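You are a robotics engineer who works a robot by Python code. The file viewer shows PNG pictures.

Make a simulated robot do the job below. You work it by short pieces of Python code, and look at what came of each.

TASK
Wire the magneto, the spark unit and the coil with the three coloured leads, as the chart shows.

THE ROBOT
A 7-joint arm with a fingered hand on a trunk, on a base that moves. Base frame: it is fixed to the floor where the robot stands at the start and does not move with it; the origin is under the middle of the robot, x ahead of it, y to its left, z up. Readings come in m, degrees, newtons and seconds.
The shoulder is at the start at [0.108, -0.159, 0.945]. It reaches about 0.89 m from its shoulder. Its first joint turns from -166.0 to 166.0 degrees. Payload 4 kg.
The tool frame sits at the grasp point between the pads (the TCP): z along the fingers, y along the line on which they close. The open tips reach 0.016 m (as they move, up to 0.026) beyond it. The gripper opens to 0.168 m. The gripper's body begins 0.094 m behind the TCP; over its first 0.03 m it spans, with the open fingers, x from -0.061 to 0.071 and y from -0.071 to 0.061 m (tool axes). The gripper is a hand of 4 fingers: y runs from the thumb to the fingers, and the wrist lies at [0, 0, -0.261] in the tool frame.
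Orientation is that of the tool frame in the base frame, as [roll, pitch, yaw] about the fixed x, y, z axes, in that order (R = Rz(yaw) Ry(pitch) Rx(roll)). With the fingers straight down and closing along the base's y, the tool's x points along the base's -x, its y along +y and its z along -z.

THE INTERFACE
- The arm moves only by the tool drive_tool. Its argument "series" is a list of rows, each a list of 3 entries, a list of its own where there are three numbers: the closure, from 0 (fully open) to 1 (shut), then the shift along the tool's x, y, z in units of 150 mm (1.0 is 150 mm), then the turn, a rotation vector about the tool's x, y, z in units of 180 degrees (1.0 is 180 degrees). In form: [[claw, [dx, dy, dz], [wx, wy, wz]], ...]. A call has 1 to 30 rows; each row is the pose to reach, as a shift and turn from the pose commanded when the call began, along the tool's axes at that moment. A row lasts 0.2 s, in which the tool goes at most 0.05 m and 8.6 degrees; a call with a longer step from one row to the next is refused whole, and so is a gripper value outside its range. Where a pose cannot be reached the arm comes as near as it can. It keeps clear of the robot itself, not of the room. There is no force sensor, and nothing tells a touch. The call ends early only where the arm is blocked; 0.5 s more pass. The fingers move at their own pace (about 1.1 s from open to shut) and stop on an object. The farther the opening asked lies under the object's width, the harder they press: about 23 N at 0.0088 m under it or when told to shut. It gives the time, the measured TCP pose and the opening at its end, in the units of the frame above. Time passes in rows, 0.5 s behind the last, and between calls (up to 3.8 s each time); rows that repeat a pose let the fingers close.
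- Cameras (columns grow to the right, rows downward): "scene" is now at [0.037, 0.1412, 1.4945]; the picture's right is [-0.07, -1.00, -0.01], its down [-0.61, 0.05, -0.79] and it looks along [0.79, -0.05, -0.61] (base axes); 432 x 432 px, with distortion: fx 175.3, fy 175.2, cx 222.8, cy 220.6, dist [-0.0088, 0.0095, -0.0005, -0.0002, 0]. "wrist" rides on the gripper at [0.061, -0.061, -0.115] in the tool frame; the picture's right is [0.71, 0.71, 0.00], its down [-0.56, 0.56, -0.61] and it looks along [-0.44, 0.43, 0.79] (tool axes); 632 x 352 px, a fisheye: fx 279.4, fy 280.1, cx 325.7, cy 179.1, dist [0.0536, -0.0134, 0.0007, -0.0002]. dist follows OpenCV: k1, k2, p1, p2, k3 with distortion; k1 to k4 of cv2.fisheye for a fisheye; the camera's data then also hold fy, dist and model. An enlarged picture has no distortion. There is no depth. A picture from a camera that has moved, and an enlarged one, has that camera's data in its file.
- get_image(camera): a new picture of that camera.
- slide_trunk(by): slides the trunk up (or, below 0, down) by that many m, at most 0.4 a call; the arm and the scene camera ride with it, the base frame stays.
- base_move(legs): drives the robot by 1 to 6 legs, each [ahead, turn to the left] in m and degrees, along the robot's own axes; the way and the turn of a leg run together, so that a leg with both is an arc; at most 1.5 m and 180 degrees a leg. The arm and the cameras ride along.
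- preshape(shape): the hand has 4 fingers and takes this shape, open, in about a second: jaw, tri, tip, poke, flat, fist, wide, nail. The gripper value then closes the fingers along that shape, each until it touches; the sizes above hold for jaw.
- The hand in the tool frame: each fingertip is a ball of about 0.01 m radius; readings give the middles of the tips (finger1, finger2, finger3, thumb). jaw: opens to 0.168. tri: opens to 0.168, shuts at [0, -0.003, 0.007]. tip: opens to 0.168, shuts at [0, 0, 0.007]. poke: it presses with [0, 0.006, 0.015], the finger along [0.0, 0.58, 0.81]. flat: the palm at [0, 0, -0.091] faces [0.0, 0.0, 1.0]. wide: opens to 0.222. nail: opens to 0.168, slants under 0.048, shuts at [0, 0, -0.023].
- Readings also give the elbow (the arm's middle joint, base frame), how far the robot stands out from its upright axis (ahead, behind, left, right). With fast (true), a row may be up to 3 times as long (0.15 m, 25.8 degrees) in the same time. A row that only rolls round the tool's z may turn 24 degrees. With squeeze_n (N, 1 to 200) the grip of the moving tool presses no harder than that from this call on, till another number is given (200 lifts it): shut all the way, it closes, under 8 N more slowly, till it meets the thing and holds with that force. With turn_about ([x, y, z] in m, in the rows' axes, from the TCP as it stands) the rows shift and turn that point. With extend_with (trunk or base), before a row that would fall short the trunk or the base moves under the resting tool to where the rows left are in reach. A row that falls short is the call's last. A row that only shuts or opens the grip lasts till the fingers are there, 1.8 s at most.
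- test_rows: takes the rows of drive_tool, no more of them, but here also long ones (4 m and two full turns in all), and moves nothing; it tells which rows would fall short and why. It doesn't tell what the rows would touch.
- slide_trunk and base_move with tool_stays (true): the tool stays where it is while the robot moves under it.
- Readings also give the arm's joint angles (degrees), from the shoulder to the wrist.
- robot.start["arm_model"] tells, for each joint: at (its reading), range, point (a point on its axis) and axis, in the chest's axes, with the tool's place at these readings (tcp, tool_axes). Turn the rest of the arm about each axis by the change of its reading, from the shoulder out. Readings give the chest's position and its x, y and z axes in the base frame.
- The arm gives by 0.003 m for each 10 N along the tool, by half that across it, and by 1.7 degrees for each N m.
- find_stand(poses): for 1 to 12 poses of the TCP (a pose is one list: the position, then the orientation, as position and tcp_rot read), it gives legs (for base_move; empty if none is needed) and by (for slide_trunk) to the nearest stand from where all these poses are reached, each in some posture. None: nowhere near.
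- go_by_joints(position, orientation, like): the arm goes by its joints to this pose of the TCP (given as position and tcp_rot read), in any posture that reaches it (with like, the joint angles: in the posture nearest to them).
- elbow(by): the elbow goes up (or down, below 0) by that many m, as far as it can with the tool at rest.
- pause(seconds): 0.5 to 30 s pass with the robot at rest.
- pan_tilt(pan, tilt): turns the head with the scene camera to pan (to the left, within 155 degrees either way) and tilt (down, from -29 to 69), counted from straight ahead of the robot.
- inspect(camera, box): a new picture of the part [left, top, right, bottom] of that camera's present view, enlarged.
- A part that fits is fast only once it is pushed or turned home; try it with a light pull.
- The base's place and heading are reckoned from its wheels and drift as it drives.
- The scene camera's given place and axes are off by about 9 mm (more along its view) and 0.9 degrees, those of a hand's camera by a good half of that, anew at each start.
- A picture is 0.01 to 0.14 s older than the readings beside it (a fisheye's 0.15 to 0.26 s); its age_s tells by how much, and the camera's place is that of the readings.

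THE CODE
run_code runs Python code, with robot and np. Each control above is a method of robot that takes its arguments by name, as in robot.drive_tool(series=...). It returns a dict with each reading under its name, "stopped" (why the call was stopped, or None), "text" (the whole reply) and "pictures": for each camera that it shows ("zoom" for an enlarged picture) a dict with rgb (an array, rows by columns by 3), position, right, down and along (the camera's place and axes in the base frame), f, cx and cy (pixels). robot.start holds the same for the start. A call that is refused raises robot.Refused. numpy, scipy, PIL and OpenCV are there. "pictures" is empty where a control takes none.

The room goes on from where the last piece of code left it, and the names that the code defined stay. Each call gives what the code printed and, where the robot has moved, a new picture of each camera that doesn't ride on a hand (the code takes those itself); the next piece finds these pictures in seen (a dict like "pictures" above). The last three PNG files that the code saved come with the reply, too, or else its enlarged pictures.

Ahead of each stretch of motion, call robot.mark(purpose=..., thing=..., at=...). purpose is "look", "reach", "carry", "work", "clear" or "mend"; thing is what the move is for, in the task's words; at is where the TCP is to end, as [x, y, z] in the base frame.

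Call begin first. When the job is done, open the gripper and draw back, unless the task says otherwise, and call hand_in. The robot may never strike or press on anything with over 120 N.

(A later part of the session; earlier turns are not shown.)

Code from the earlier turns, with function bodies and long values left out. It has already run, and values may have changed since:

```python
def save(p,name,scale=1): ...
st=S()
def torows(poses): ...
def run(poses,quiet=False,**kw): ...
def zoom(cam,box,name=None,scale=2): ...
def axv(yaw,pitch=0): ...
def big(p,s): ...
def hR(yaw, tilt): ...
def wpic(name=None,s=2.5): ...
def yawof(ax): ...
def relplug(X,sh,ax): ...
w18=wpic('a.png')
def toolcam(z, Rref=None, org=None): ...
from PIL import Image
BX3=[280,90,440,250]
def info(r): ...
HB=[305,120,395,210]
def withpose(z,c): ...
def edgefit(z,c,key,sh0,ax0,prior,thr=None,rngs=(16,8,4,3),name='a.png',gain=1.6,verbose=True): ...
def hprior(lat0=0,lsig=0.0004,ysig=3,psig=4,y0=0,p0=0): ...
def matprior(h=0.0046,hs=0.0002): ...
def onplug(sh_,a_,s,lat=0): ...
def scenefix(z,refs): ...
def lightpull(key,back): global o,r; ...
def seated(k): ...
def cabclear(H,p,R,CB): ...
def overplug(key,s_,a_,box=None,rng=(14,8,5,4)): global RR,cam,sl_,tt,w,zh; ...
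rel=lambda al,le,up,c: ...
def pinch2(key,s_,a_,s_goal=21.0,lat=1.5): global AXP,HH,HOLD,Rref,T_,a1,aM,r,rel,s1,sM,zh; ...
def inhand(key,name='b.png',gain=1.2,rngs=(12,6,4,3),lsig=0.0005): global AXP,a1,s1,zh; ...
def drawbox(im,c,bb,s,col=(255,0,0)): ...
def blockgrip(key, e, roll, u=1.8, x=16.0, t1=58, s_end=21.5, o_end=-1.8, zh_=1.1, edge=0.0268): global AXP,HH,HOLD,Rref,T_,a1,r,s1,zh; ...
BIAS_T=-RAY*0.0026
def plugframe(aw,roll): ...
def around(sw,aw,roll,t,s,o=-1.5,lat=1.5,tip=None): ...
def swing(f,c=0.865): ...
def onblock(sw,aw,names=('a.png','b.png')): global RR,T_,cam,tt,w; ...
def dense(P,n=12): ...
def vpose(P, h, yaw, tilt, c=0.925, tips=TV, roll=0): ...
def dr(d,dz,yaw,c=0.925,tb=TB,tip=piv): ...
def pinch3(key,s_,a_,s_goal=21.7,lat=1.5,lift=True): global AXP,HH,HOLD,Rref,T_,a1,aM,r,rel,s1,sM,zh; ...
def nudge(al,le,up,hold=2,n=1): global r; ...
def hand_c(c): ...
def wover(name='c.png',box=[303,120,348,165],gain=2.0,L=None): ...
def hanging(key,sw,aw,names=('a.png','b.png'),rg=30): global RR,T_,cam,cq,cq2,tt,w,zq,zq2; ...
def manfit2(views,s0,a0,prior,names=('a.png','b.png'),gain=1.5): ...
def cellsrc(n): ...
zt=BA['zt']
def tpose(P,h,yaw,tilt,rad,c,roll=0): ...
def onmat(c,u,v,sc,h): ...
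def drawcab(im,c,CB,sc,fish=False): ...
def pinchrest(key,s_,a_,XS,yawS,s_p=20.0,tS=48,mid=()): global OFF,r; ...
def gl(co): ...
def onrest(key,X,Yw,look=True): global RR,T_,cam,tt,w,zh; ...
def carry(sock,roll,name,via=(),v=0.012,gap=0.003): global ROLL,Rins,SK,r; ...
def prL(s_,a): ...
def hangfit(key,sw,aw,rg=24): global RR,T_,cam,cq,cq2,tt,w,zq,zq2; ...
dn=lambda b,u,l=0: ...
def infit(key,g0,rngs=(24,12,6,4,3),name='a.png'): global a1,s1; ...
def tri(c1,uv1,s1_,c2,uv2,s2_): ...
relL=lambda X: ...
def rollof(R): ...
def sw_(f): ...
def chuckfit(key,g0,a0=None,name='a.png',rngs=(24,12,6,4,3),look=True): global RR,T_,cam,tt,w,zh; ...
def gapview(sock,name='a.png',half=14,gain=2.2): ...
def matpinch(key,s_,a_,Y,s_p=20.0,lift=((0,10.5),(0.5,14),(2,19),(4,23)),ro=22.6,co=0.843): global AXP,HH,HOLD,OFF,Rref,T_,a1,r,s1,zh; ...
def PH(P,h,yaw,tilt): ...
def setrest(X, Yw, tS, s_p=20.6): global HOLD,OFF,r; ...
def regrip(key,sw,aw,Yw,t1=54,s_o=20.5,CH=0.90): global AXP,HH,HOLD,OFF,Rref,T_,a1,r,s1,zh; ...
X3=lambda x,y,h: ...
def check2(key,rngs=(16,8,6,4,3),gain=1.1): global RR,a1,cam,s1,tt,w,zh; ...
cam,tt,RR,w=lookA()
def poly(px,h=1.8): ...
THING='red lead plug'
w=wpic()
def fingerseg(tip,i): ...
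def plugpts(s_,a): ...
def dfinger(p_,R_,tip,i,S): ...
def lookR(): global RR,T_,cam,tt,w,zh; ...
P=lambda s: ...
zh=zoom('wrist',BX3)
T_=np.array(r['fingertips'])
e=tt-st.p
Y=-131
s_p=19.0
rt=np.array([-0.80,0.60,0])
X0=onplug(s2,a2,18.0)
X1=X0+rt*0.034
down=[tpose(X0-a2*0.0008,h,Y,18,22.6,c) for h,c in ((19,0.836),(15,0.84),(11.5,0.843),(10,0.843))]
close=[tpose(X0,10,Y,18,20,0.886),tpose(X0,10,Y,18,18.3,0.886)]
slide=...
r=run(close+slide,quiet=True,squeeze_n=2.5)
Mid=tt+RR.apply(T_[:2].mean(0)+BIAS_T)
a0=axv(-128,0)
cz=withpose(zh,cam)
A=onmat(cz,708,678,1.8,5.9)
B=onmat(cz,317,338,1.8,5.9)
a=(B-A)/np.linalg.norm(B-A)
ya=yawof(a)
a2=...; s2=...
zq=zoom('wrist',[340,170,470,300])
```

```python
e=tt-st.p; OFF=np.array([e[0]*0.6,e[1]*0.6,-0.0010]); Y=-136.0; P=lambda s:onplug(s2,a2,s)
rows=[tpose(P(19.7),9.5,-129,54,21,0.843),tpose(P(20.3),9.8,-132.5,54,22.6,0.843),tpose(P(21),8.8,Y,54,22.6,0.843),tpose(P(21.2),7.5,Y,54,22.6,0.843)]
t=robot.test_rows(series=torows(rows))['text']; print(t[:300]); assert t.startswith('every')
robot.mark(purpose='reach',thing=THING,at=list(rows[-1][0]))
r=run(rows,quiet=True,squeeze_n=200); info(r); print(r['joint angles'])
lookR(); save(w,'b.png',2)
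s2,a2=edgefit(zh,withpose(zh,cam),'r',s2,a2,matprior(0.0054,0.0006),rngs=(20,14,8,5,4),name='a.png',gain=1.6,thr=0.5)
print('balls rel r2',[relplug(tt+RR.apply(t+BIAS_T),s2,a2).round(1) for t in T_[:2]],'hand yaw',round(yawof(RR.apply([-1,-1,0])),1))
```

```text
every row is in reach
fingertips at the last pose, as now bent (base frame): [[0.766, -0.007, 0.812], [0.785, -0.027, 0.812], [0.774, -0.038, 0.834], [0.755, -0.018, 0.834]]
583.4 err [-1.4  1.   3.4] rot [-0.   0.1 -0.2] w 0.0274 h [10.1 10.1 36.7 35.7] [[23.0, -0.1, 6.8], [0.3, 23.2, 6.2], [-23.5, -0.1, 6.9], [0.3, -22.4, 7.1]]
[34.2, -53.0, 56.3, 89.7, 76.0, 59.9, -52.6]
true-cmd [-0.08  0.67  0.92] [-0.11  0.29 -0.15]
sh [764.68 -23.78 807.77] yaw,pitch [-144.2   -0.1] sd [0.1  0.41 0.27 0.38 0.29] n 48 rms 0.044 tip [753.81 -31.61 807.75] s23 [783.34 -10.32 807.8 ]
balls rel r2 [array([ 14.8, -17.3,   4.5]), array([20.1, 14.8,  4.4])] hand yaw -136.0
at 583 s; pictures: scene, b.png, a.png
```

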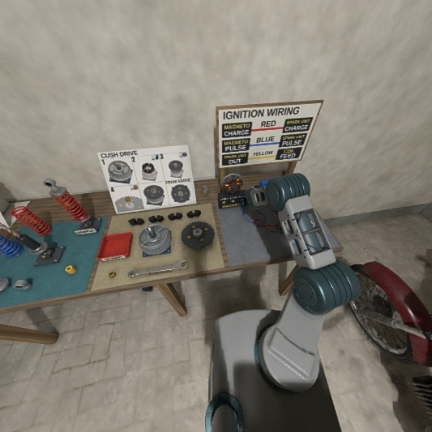

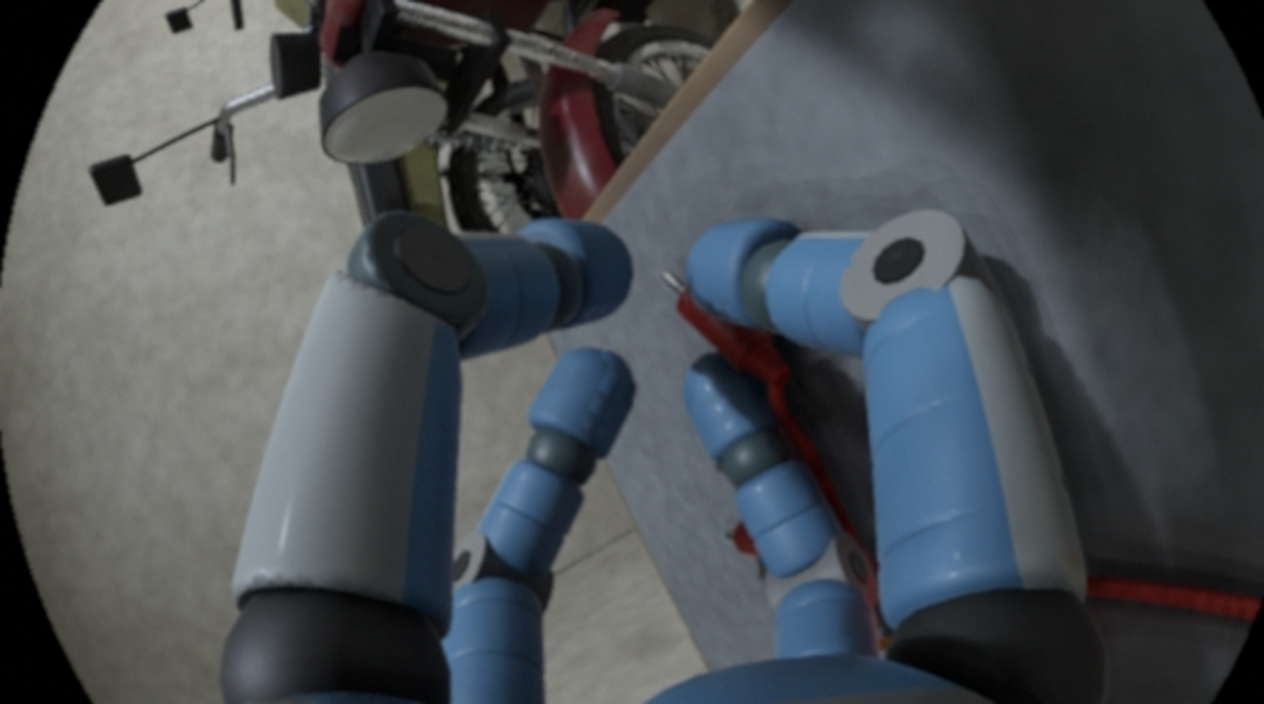

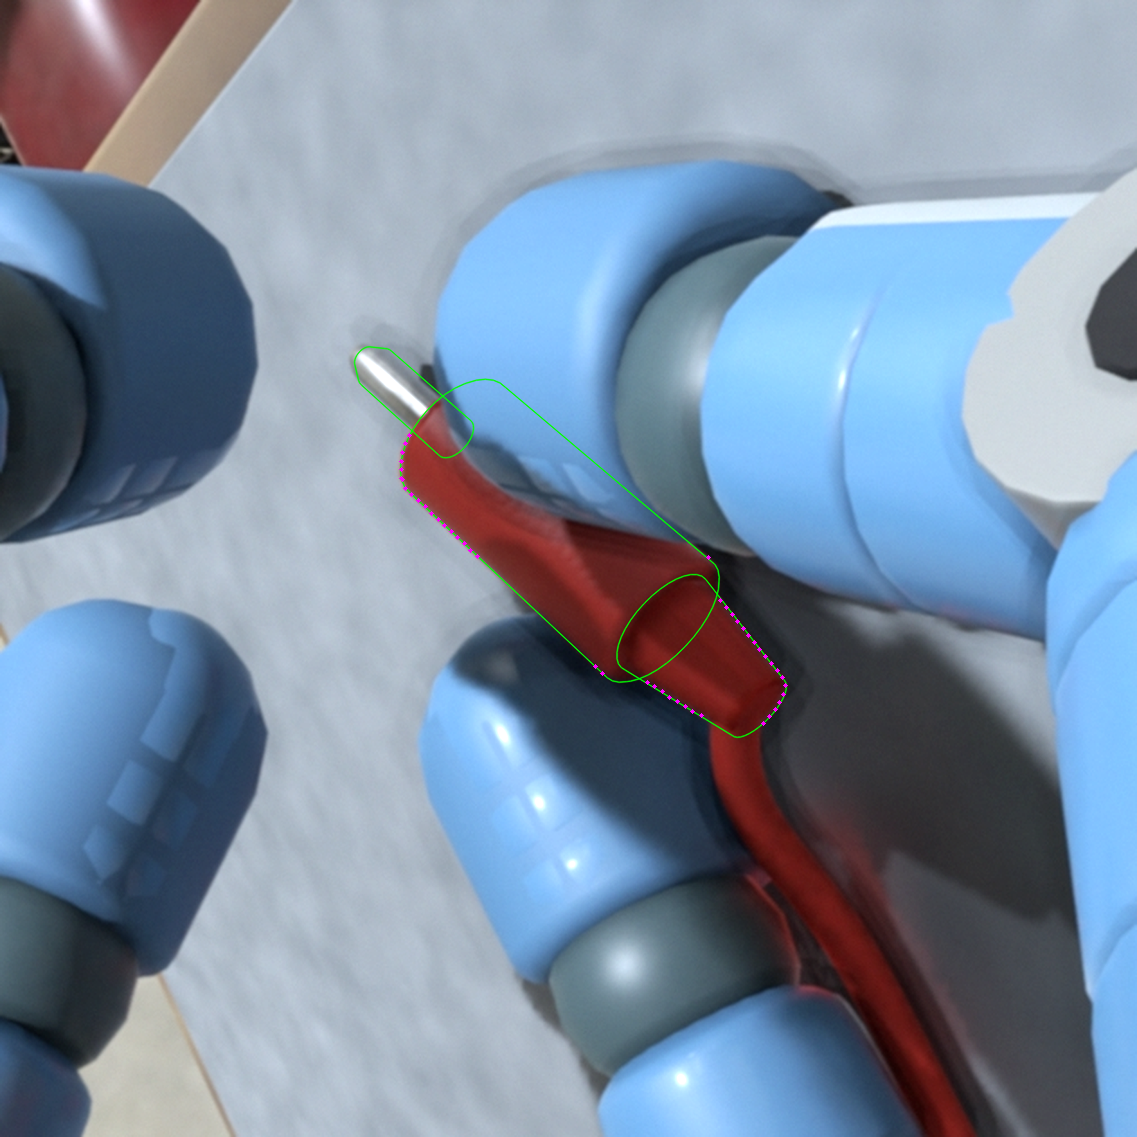

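```python
e=tt-st.p; OFF=np.array([e[0],e[1],-0.0010]); Y=-144.0; P=lambda s:onplug(s2,a2,s); s_p=19.5
rows=[tpose(P(19),8.6,-139,54,22.6,0.843),tpose(P(20.4),8.2,-143,54,22.6,0.843),tpose(P(20.8),7.3,Y,54,22.6,0.843)]
cl=[tpose(P(s_p+0.6),7.2,Y,54,20,0.886),tpose(P(s_p),7.0,Y,54,18.3,0.886)]
up_=[tpose(P(s_p+b),h,Y,54,18.3,0.886) for b,h in ((0,9.5),(0.5,13),(1.5,17),(3,21))]
t=robot.test_rows(series=torows(rows+cl+up_))['text']; print(t[:300]); assert t.startswith('every')
r=run(rows,quiet=True,squeeze_n=200); info(r)
r=run(cl,quiet=True,squeeze_n=4); info(r); z0=zoom('wrist',BX3,'b.png',1.8)
robot.mark(purpose='carry',thing=THING,at=list(up_[-1][0]))
r=run(up_,quiet=True); info(r); print(r['joint angles'],r['elbow'])
Rref=hR(0,54); zh=zoom('wrist',HB); T_=np.array(r['fingertips']); LP=Rref.apply(T_[:2].mean(0)+BIAS_T)
s1,a1=edgefit(zh,toolcam(zh,Rref),'r',LP+np.array([s_p,0,-4.5])*1e-3,axv(0,0),hprior(LP[1]-0.0003,0.0004,2.5,4,0,0),name='a.png',rngs=(30,16,8,4,3),gain=1.4,thr=0.5)
print('s,lat,o',relplug(LP,s1,a1).round(1))
```

```text
every row is in reach
fingertips at the last pose, as now bent (base frame): [[0.773, 0.0, 0.821], [0.793, -0.025, 0.821], [0.777, -0.037, 0.847], [0.758, -0.011, 0.847]]
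584.5 err [-1.5 -0.7  2.9] rot [-0.1 -0.2 -0. ] w 0.0263 h [ 9.6  9.5 36.  34.9] [[22.1, 0.2, 7.0], [0.3, 22.0, 7.4], [-23.5, -0.1, 6.9], [0.3, -22.4, 7.1]]
585.2 err [-1.9 -1.2  1.3] rot [ 0.  -0.1 -0.2] w 0.0254 h [ 8.9  9.2 28.9 28.9] [[18.4, 0.4, 4.2], [-0.4, 17.7, 5.2], [-15.6, -0.1, 3.7], [0.1, -17.8, 5.6]]
586.4 err [0.  0.1 0.6] rot [ 0.2 -0.2 -0.2] w 0.0249 h [23.1 22.7 42.2 42.2] [[16.8, -0.1, 4.7], [0.5, 16.7, 4.9], [-15.6, -0.1, 3.7], [0.1, -17.8, 5.6]]
[15.0, -24.5, 54.8, 89.7, 77.2, 59.3, -55.2] [0.7956, 0.1871, 1.1579]
sh [ 13.39  -3.09 -17.3 ] yaw,pitch [-2.9  0.3] sd [0.3  0.37 0.23 0.74 0.45] n 66 rms 0.046 tip [ 26.77  -3.76 -17.23] s23 [ -9.59  -1.94 -17.43]
s,lat,o [18.1  0.4  6.2]
at 587 s; pictures: scene, b.png, a.png
```

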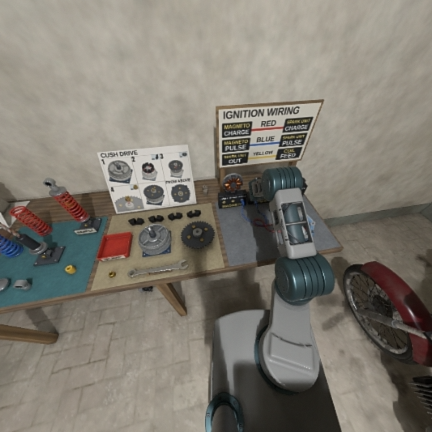

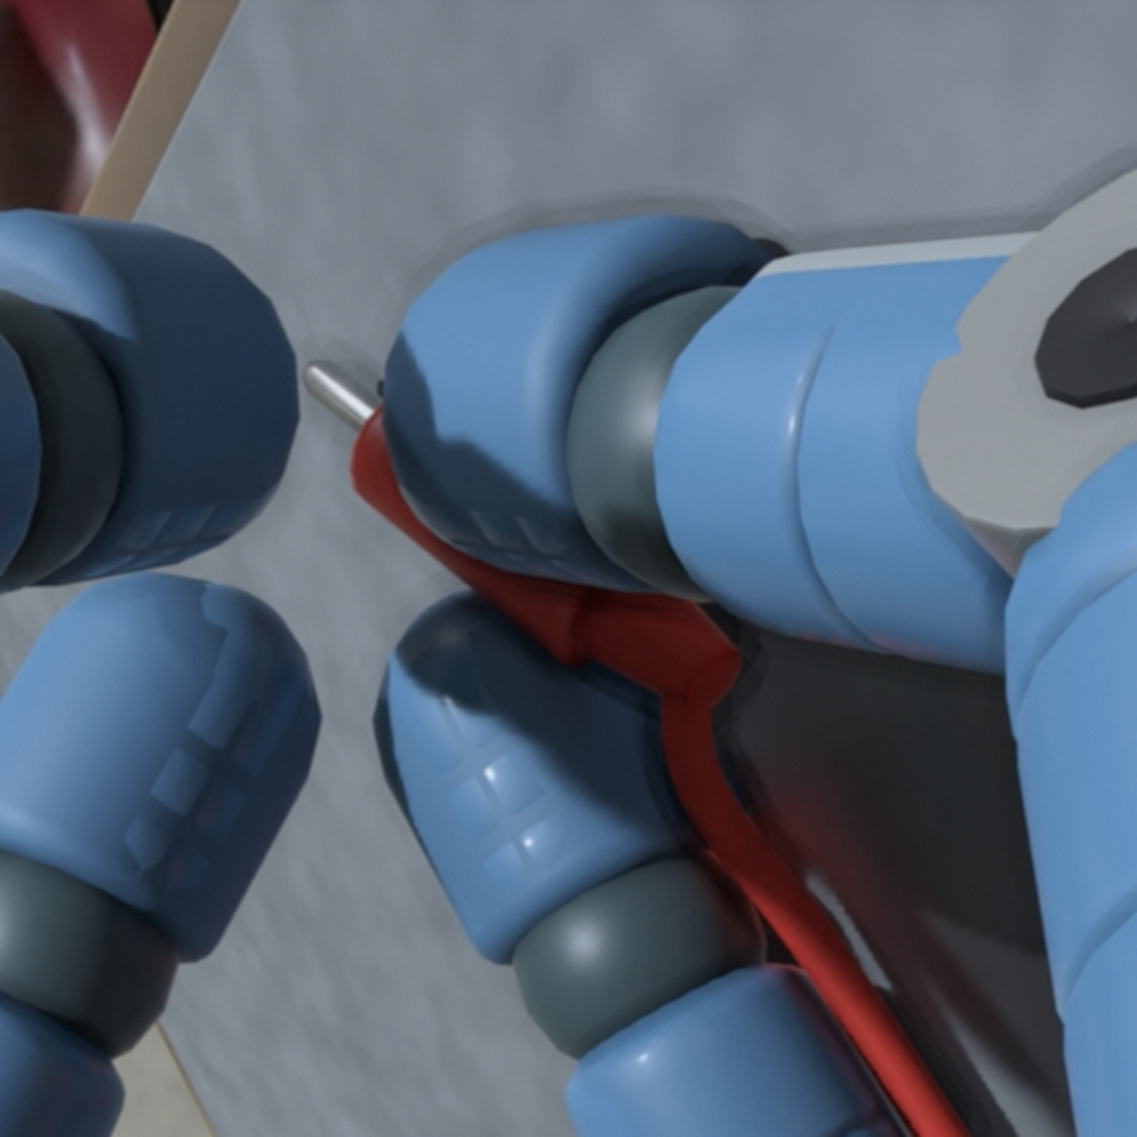

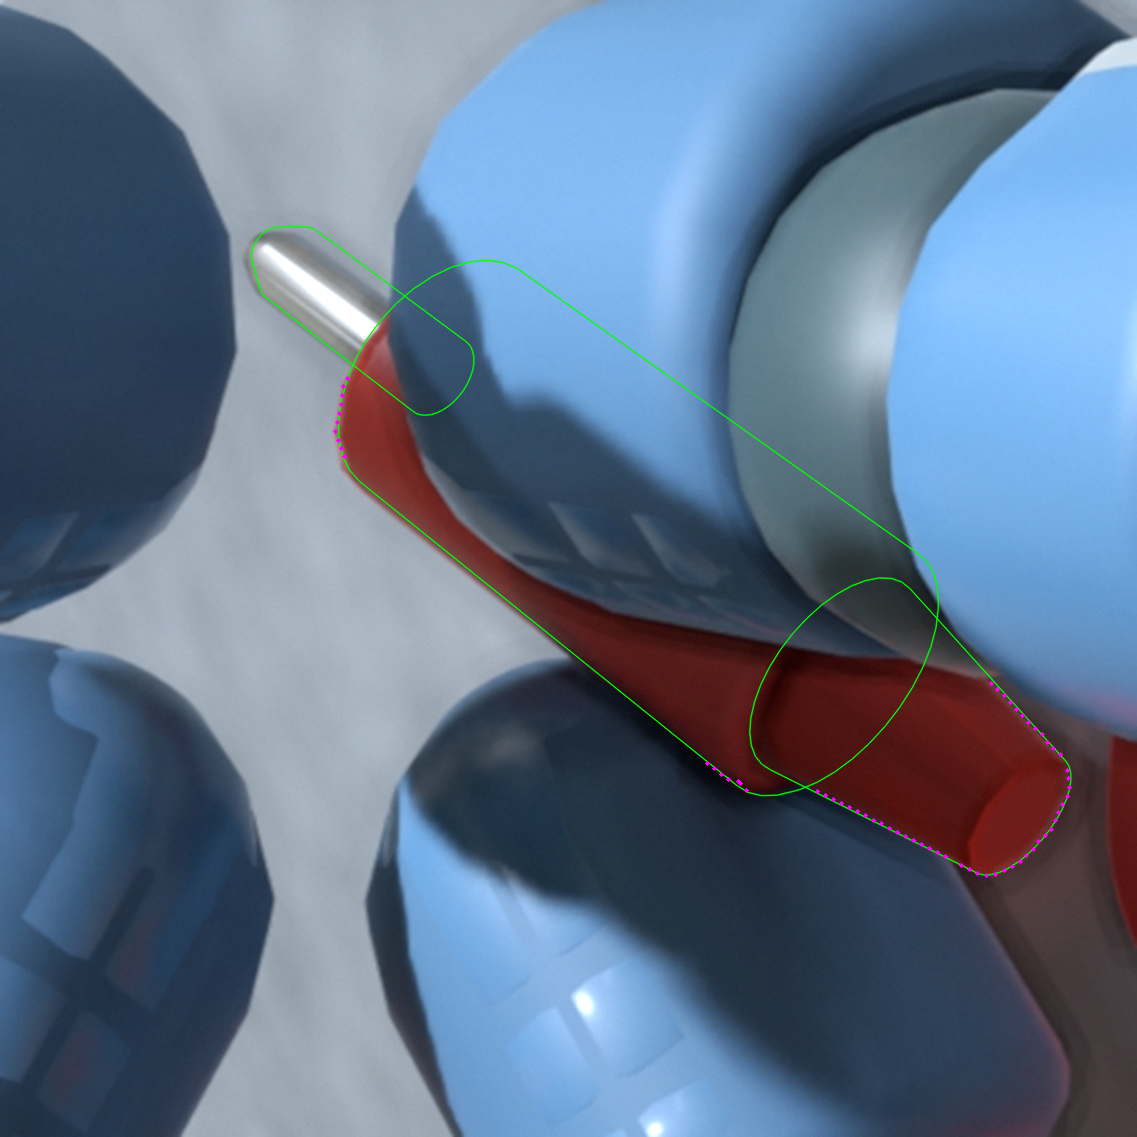

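```python
zh=zoom('wrist',HB); zq=zoom('wrist',[300,110,480,290],'b.png',1.8); w=wpic('c.png',2)
s1,a1=edgefit(zh,toolcam(zh,Rref),'r',s1,a1,hprior(LP[1]-0.0003,0.0004,2.5,4,0,0),name='a.png',rngs=(16,8,4,3),gain=1.4,thr=0.5)
print('s,lat,o',relplug(LP,s1,a1).round(1))
```

```text
Traceback (most recent call last):
  File "code155", line 31, in <lambda>
    x0=x.copy(); so=least_squares(lambda d:f(x0+d-1),np.ones(5),diff_step=1e-2); x=x0+so.x-1
                                           ~^^^^^^^^
  File "code155", line 29, in f
    s_,a=x[:3]*1e-3,axv(*x[3:]); e=udist(c,s_,a,U)*mm; e=np.sign(e)*gg*np.sqrt(np.log1p((e/gg)**2))
                                   ~~~~~^^^^^^^^^^
  File "code98", line 14, in udist
    b,rl,_=parts(sh,ax); return np.minimum(sdist(c,b,uv),sdist(c,rl,uv))
                                           ~~~~~^^^^^^^^
  File "code51", line 11, in sdist
    E=ConvexHull(projN(p,pts3)).equations; return (uv@E[:,:2].T+E[:,2]).max(1)
                                                   ~~^~~~~~~~~~
ValueError: matmul: Input operand 1 has a mismatch in its core dimension 0, with gufunc signature (n?,k),(k,m?)->(n?,m?) (size 2 is different from 0)
at 587 s; pictures: b.png, c.png
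```

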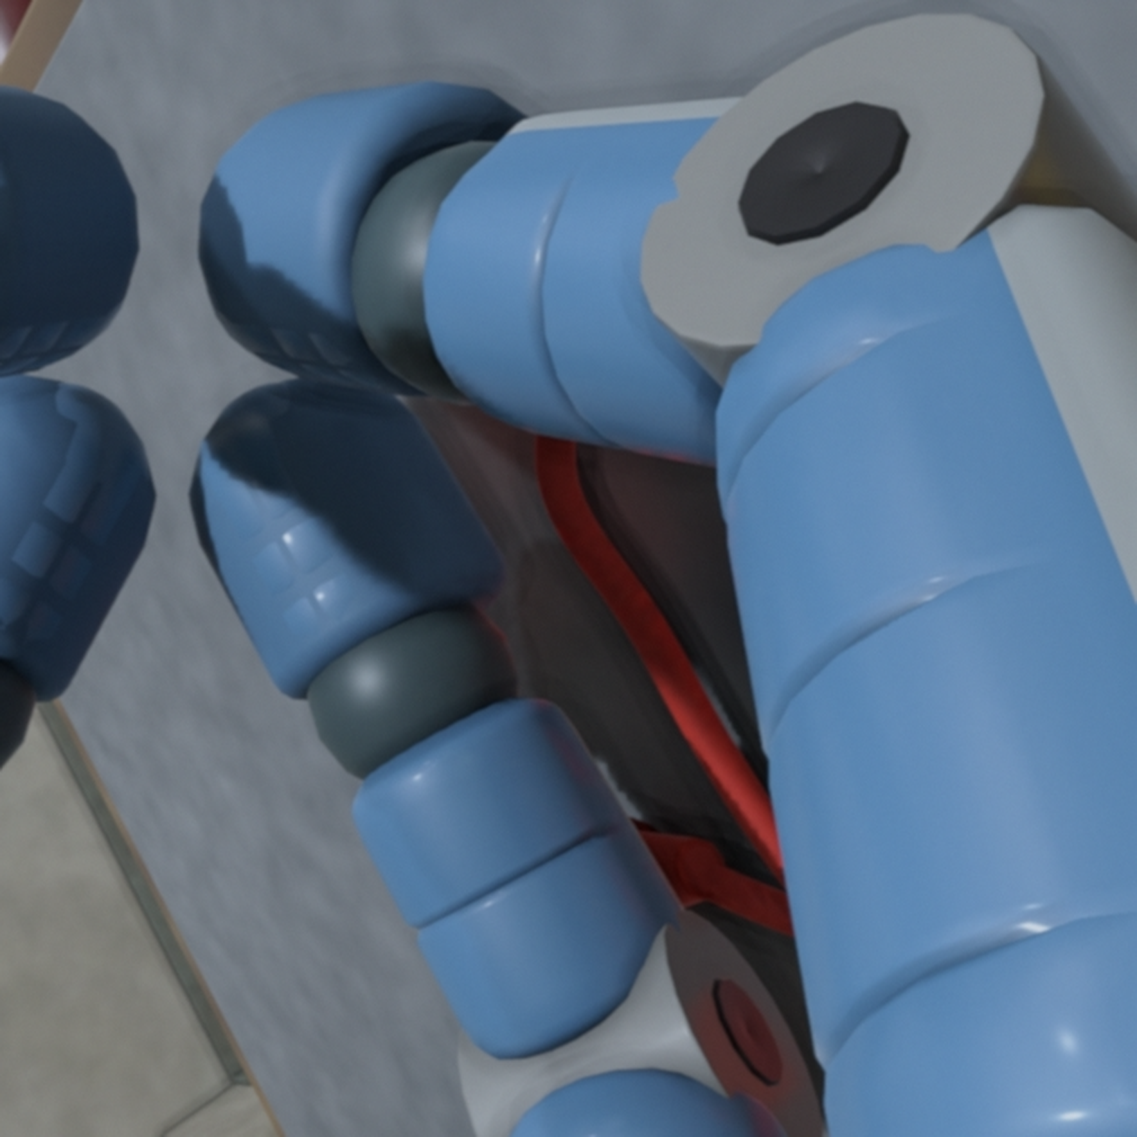

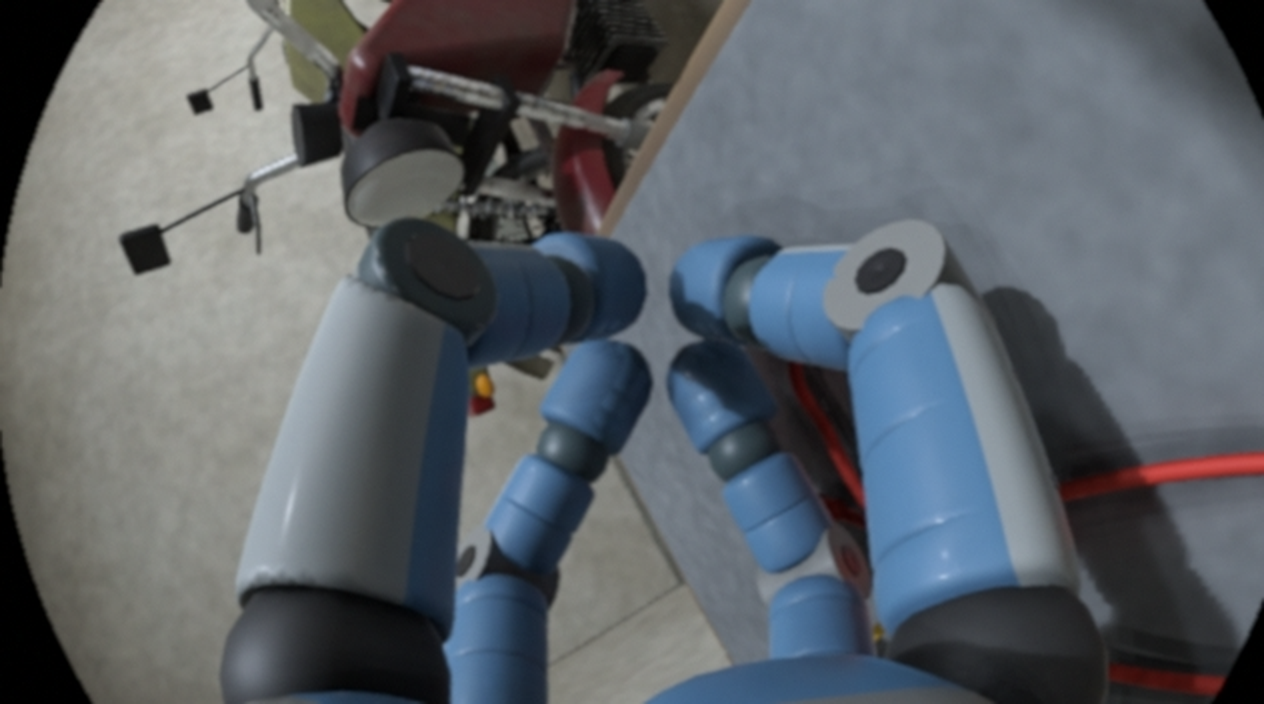

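```python
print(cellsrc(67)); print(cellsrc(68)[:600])
save(w18,'a.png',2)
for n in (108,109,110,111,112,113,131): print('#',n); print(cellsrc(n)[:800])
```

```text
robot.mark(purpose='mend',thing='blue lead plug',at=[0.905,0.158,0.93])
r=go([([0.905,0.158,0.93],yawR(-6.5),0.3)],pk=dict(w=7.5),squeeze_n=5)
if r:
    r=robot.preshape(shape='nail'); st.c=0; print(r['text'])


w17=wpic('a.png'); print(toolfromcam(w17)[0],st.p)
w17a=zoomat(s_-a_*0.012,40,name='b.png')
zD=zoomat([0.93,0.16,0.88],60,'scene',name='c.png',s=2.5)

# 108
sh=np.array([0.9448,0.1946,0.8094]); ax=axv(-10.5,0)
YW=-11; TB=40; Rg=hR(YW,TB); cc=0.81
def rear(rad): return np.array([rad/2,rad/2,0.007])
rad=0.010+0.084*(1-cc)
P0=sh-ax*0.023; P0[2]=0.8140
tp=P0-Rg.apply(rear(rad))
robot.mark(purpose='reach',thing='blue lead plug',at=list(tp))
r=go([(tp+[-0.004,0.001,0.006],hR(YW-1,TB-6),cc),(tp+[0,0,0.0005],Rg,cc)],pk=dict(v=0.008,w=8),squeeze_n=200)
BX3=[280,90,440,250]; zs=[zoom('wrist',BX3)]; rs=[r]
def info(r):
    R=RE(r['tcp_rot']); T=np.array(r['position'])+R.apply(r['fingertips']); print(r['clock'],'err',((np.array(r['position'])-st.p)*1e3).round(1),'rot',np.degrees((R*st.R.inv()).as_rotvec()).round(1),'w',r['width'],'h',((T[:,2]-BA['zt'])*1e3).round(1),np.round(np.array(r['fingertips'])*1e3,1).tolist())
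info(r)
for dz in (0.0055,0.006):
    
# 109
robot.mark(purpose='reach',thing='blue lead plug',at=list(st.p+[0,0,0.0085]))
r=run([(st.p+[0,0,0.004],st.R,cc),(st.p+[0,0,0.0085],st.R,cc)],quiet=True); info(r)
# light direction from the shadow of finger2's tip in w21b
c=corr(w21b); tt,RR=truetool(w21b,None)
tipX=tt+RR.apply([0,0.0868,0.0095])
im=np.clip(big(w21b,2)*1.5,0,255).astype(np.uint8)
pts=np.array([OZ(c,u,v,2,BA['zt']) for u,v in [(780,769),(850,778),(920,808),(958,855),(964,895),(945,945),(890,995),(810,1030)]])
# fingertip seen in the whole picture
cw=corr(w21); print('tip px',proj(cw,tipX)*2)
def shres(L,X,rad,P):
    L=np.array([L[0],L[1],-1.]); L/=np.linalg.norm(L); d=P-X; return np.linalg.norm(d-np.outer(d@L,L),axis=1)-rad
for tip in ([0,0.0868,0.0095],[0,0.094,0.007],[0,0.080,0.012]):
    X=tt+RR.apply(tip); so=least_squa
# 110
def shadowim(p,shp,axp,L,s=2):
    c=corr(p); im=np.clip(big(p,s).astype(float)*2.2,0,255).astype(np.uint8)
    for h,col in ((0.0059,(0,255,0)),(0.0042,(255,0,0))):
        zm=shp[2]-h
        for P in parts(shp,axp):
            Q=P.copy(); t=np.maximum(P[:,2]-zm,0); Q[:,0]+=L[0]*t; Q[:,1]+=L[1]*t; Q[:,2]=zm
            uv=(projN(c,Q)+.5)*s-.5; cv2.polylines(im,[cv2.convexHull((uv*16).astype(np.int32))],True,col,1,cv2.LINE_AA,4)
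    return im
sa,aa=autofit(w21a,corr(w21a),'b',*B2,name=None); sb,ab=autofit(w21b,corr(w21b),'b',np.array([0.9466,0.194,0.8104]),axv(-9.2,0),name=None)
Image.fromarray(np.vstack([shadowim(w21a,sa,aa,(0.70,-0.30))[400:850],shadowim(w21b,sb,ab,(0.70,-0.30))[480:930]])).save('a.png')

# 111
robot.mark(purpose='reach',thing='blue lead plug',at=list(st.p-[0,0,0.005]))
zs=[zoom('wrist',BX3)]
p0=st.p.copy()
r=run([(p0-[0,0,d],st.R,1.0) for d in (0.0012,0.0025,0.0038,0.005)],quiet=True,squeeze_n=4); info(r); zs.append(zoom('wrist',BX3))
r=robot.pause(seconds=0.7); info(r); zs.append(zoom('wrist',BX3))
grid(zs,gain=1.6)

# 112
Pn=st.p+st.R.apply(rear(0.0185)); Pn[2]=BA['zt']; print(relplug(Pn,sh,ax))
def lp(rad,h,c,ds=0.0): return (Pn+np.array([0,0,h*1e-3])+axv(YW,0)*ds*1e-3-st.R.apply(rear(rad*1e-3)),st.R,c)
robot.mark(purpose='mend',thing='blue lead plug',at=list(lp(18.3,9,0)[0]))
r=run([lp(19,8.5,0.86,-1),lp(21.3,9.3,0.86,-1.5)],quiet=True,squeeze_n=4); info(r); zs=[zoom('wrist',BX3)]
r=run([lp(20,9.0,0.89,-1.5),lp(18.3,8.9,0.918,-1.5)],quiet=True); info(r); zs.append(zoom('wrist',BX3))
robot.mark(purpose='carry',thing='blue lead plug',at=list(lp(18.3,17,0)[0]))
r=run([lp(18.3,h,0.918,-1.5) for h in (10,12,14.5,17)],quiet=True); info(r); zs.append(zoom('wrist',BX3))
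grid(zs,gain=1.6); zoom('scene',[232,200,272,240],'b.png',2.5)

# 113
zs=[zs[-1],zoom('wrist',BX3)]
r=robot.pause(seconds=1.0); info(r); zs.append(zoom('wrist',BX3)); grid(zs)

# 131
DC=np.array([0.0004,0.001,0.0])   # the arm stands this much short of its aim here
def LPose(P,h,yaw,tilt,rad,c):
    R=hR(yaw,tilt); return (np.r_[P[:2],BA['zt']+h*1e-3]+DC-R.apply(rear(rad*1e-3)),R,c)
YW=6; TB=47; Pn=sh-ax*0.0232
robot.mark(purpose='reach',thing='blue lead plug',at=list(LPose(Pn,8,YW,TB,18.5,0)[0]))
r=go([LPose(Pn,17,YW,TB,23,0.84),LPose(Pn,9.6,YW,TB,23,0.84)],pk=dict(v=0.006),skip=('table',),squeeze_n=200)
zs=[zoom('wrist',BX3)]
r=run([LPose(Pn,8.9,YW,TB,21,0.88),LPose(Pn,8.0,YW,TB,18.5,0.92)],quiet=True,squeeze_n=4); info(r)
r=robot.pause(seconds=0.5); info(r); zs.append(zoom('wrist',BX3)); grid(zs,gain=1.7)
at 587 s; pictures: a.png
```

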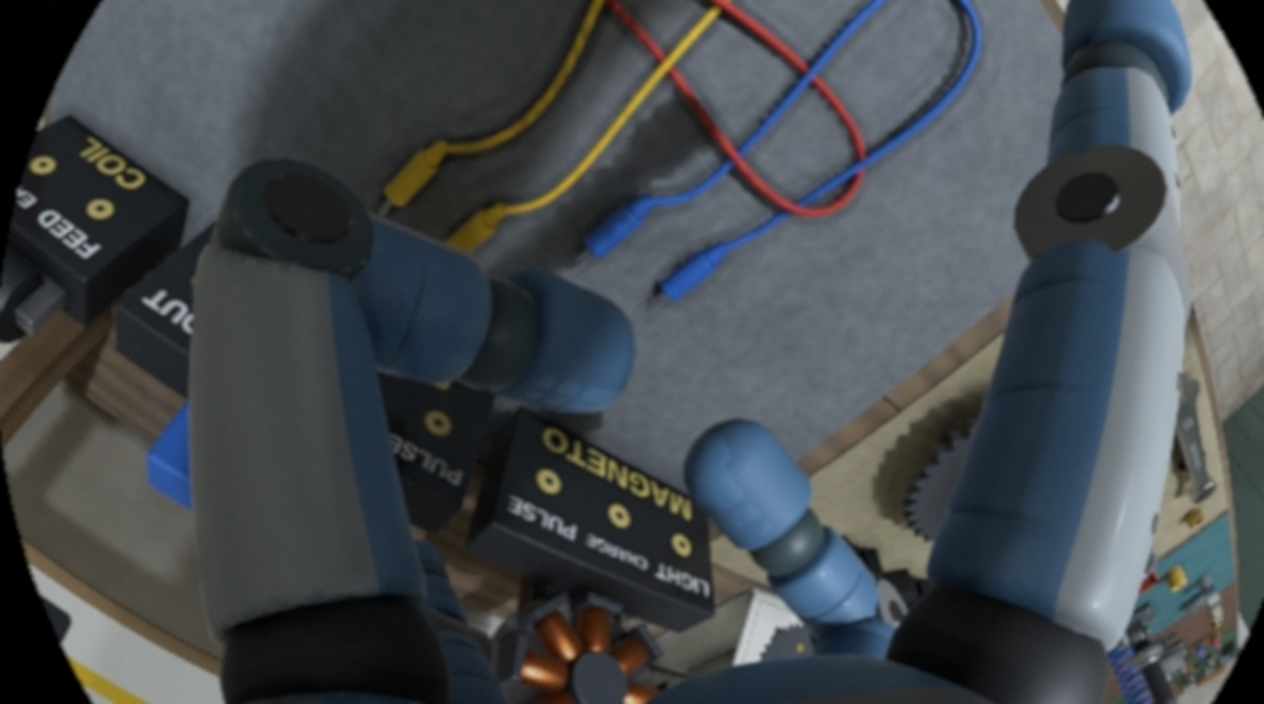

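```python
Tc=np.array([[18.4,0.4,4.2],[-0.4,17.7,5.2]])*1e-3; LPc=Rref.apply(Tc.mean(0)+BIAS_T)
sc_,ac_=edgefit(z0,toolcam(z0,Rref),'r',s1+np.array([0,0,0.001]),a1,hprior(LPc[1]-0.0003,0.0004,2.5,1,0,0),name='a.png',rngs=(10,8,4,3),gain=1.6,thr=0.5)
print('at closing s,lat,o',relplug(LPc,sc_,ac_).round(1))
z=zoom('scene',[230,175,320,265],'b.png',2.8)
```

```text
sh [ 13.27  -2.8  -16.46] yaw,pitch [-2.6 -0.1] sd [0.31 0.3  0.24 0.55 0.44] n 38 rms 0.045 tip [ 26.66  -3.41 -16.47] s23 [ -9.71  -1.76 -16.42]
at closing s,lat,o [18.6  0.5  4.8]
at 587 s; pictures: a.png, b.png
```

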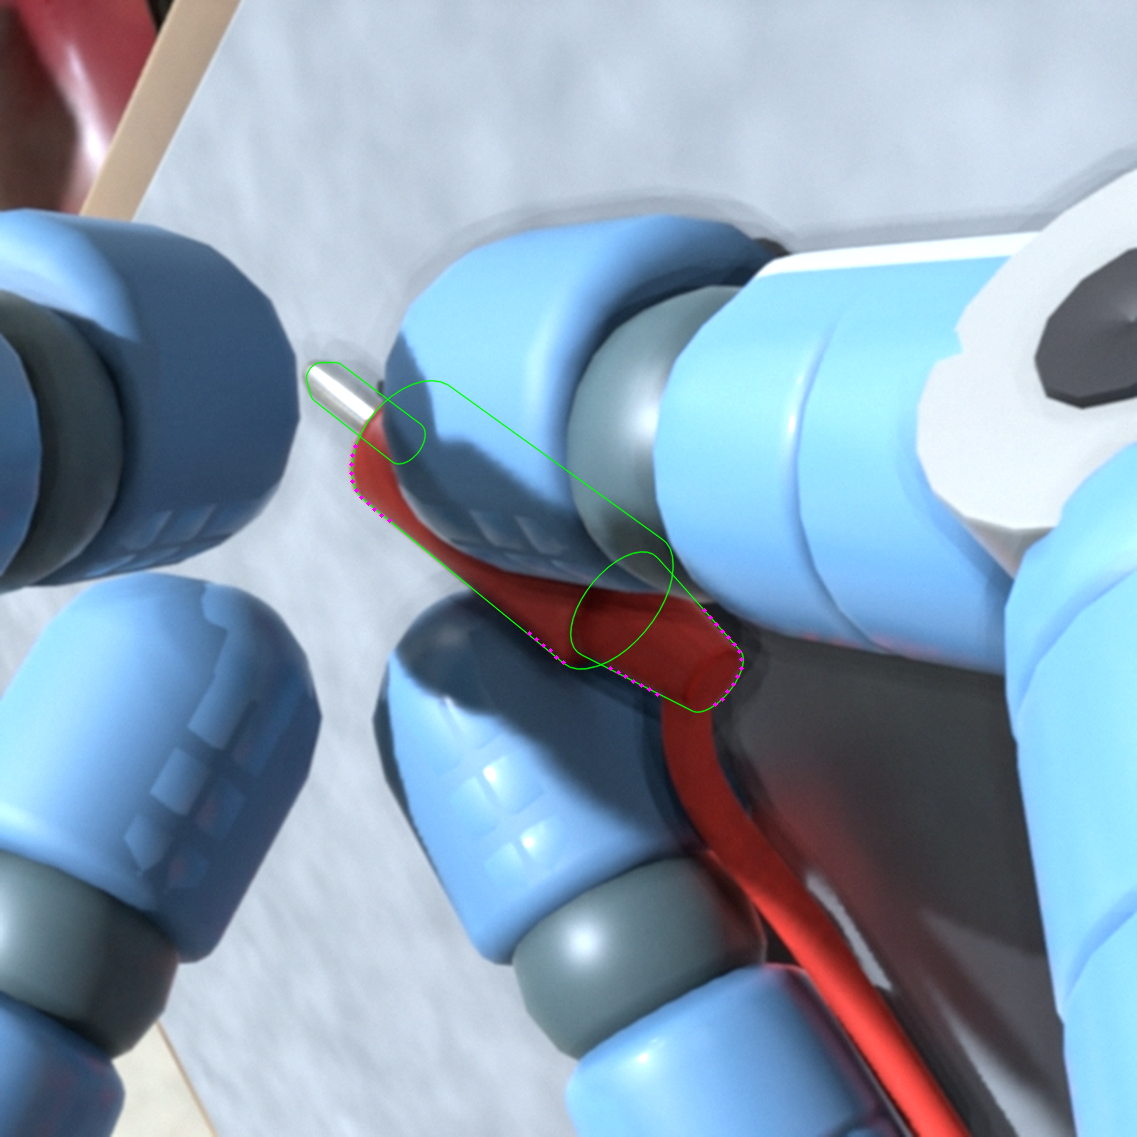

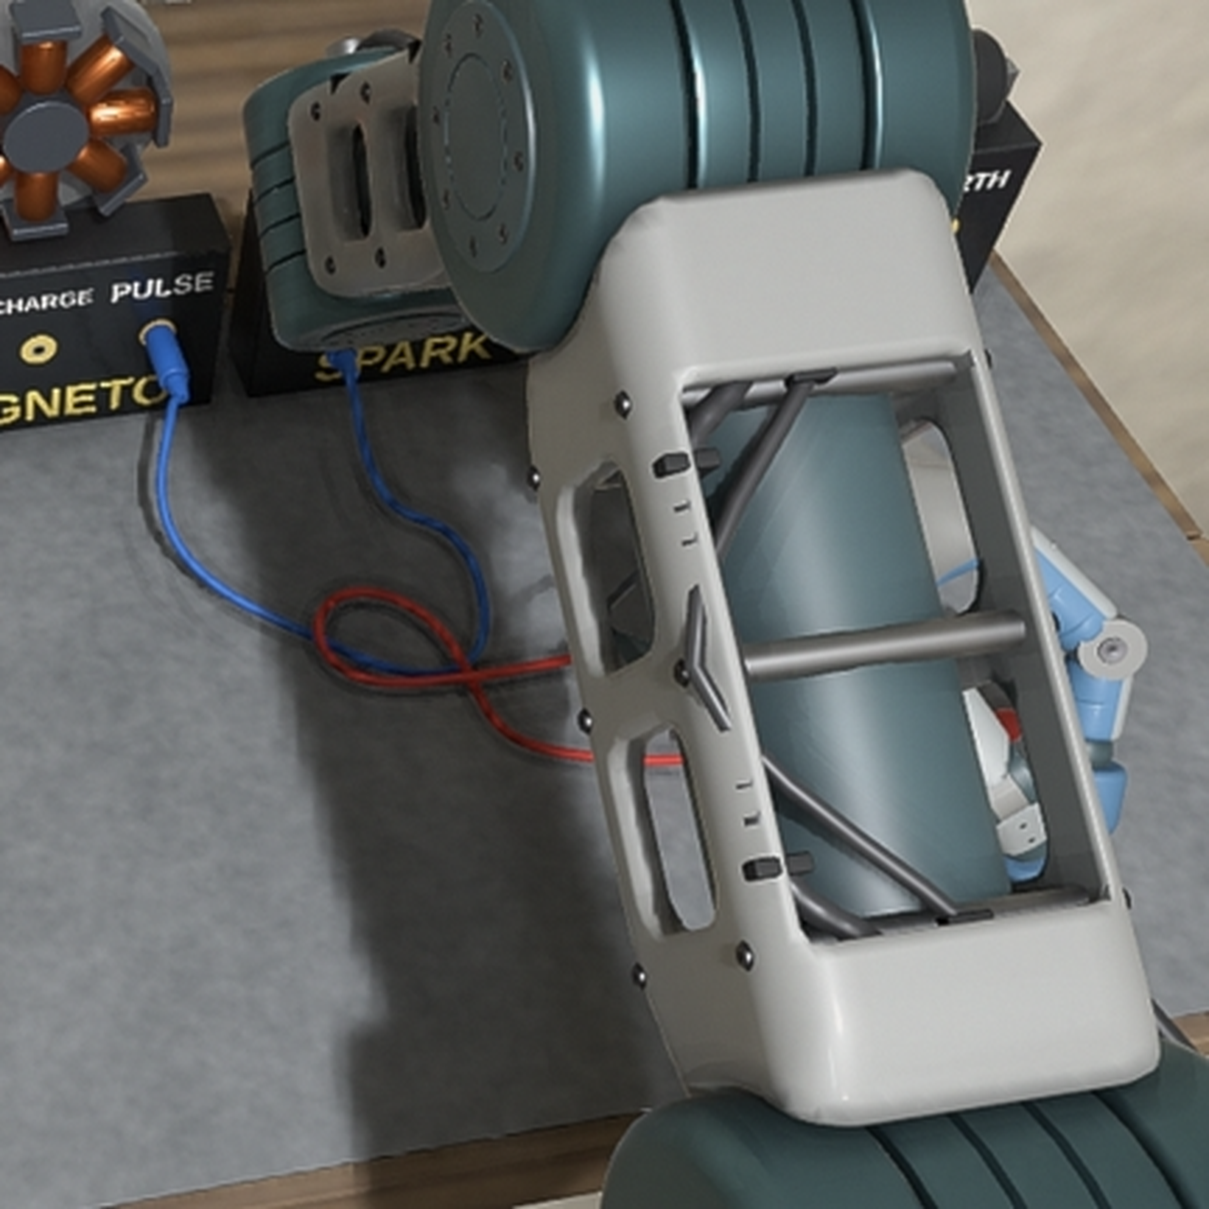

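```python
P=lambda s:onplug(s2,a2,s)
rows=[tpose(P(22.3),21,Y,54,21,0.836),tpose(P(22),18,Y,54,23,0.836),tpose(P(21.5),14.5,Y,54,23,0.838),tpose(P(21.3),12.5,Y,54,23,0.84)]
robot.mark(purpose='mend',thing=THING,at=list(rows[-1][0]))
r=run(rows,quiet=True,squeeze_n=200); info(r)
lookR(); save(w,'b.png',2)
s2,a2=edgefit(zh,withpose(zh,cam),'r',s2,a2,matprior(0.0048,0.0008),rngs=(30,20,14,8,5,4),name='a.png',gain=1.6,thr=0.5)
print('balls rel r2',[relplug(tt+RR.apply(t+BIAS_T),s2,a2).round(1) for t in T_[:2]],'hand yaw',round(yawof(RR.apply([-1,-1,0])),1))
```

```text
587.8 err [-0.8  0.7  0.2] rot [ 0.1 -0.1 -0.3] w 0.027 h [12.1 12.2 38.  37.7] [[22.8, 0.0, 7.0], [0.2, 23.0, 6.4], [-23.1, 0.3, 7.1], [0.3, -22.4, 7.0]]
true-cmd [-0.71 -1.48 -2.65] [ 0.15 -0.1  -0.3 ]
sh [767.03 -19.86 807.32] yaw,pitch [-151.9   -0. ] sd [0.11 0.84 0.63 0.41 0.3 ] n 55 rms 0.054 tip [755.21 -26.16 807.31] s23 [787.33  -9.04 807.33]
balls rel r2 [array([ 13.1, -14.8,   6.6]), array([18. , 17. ,  6.7])] hand yaw -144.2
at 588 s; pictures: scene, b.png, a.png
```

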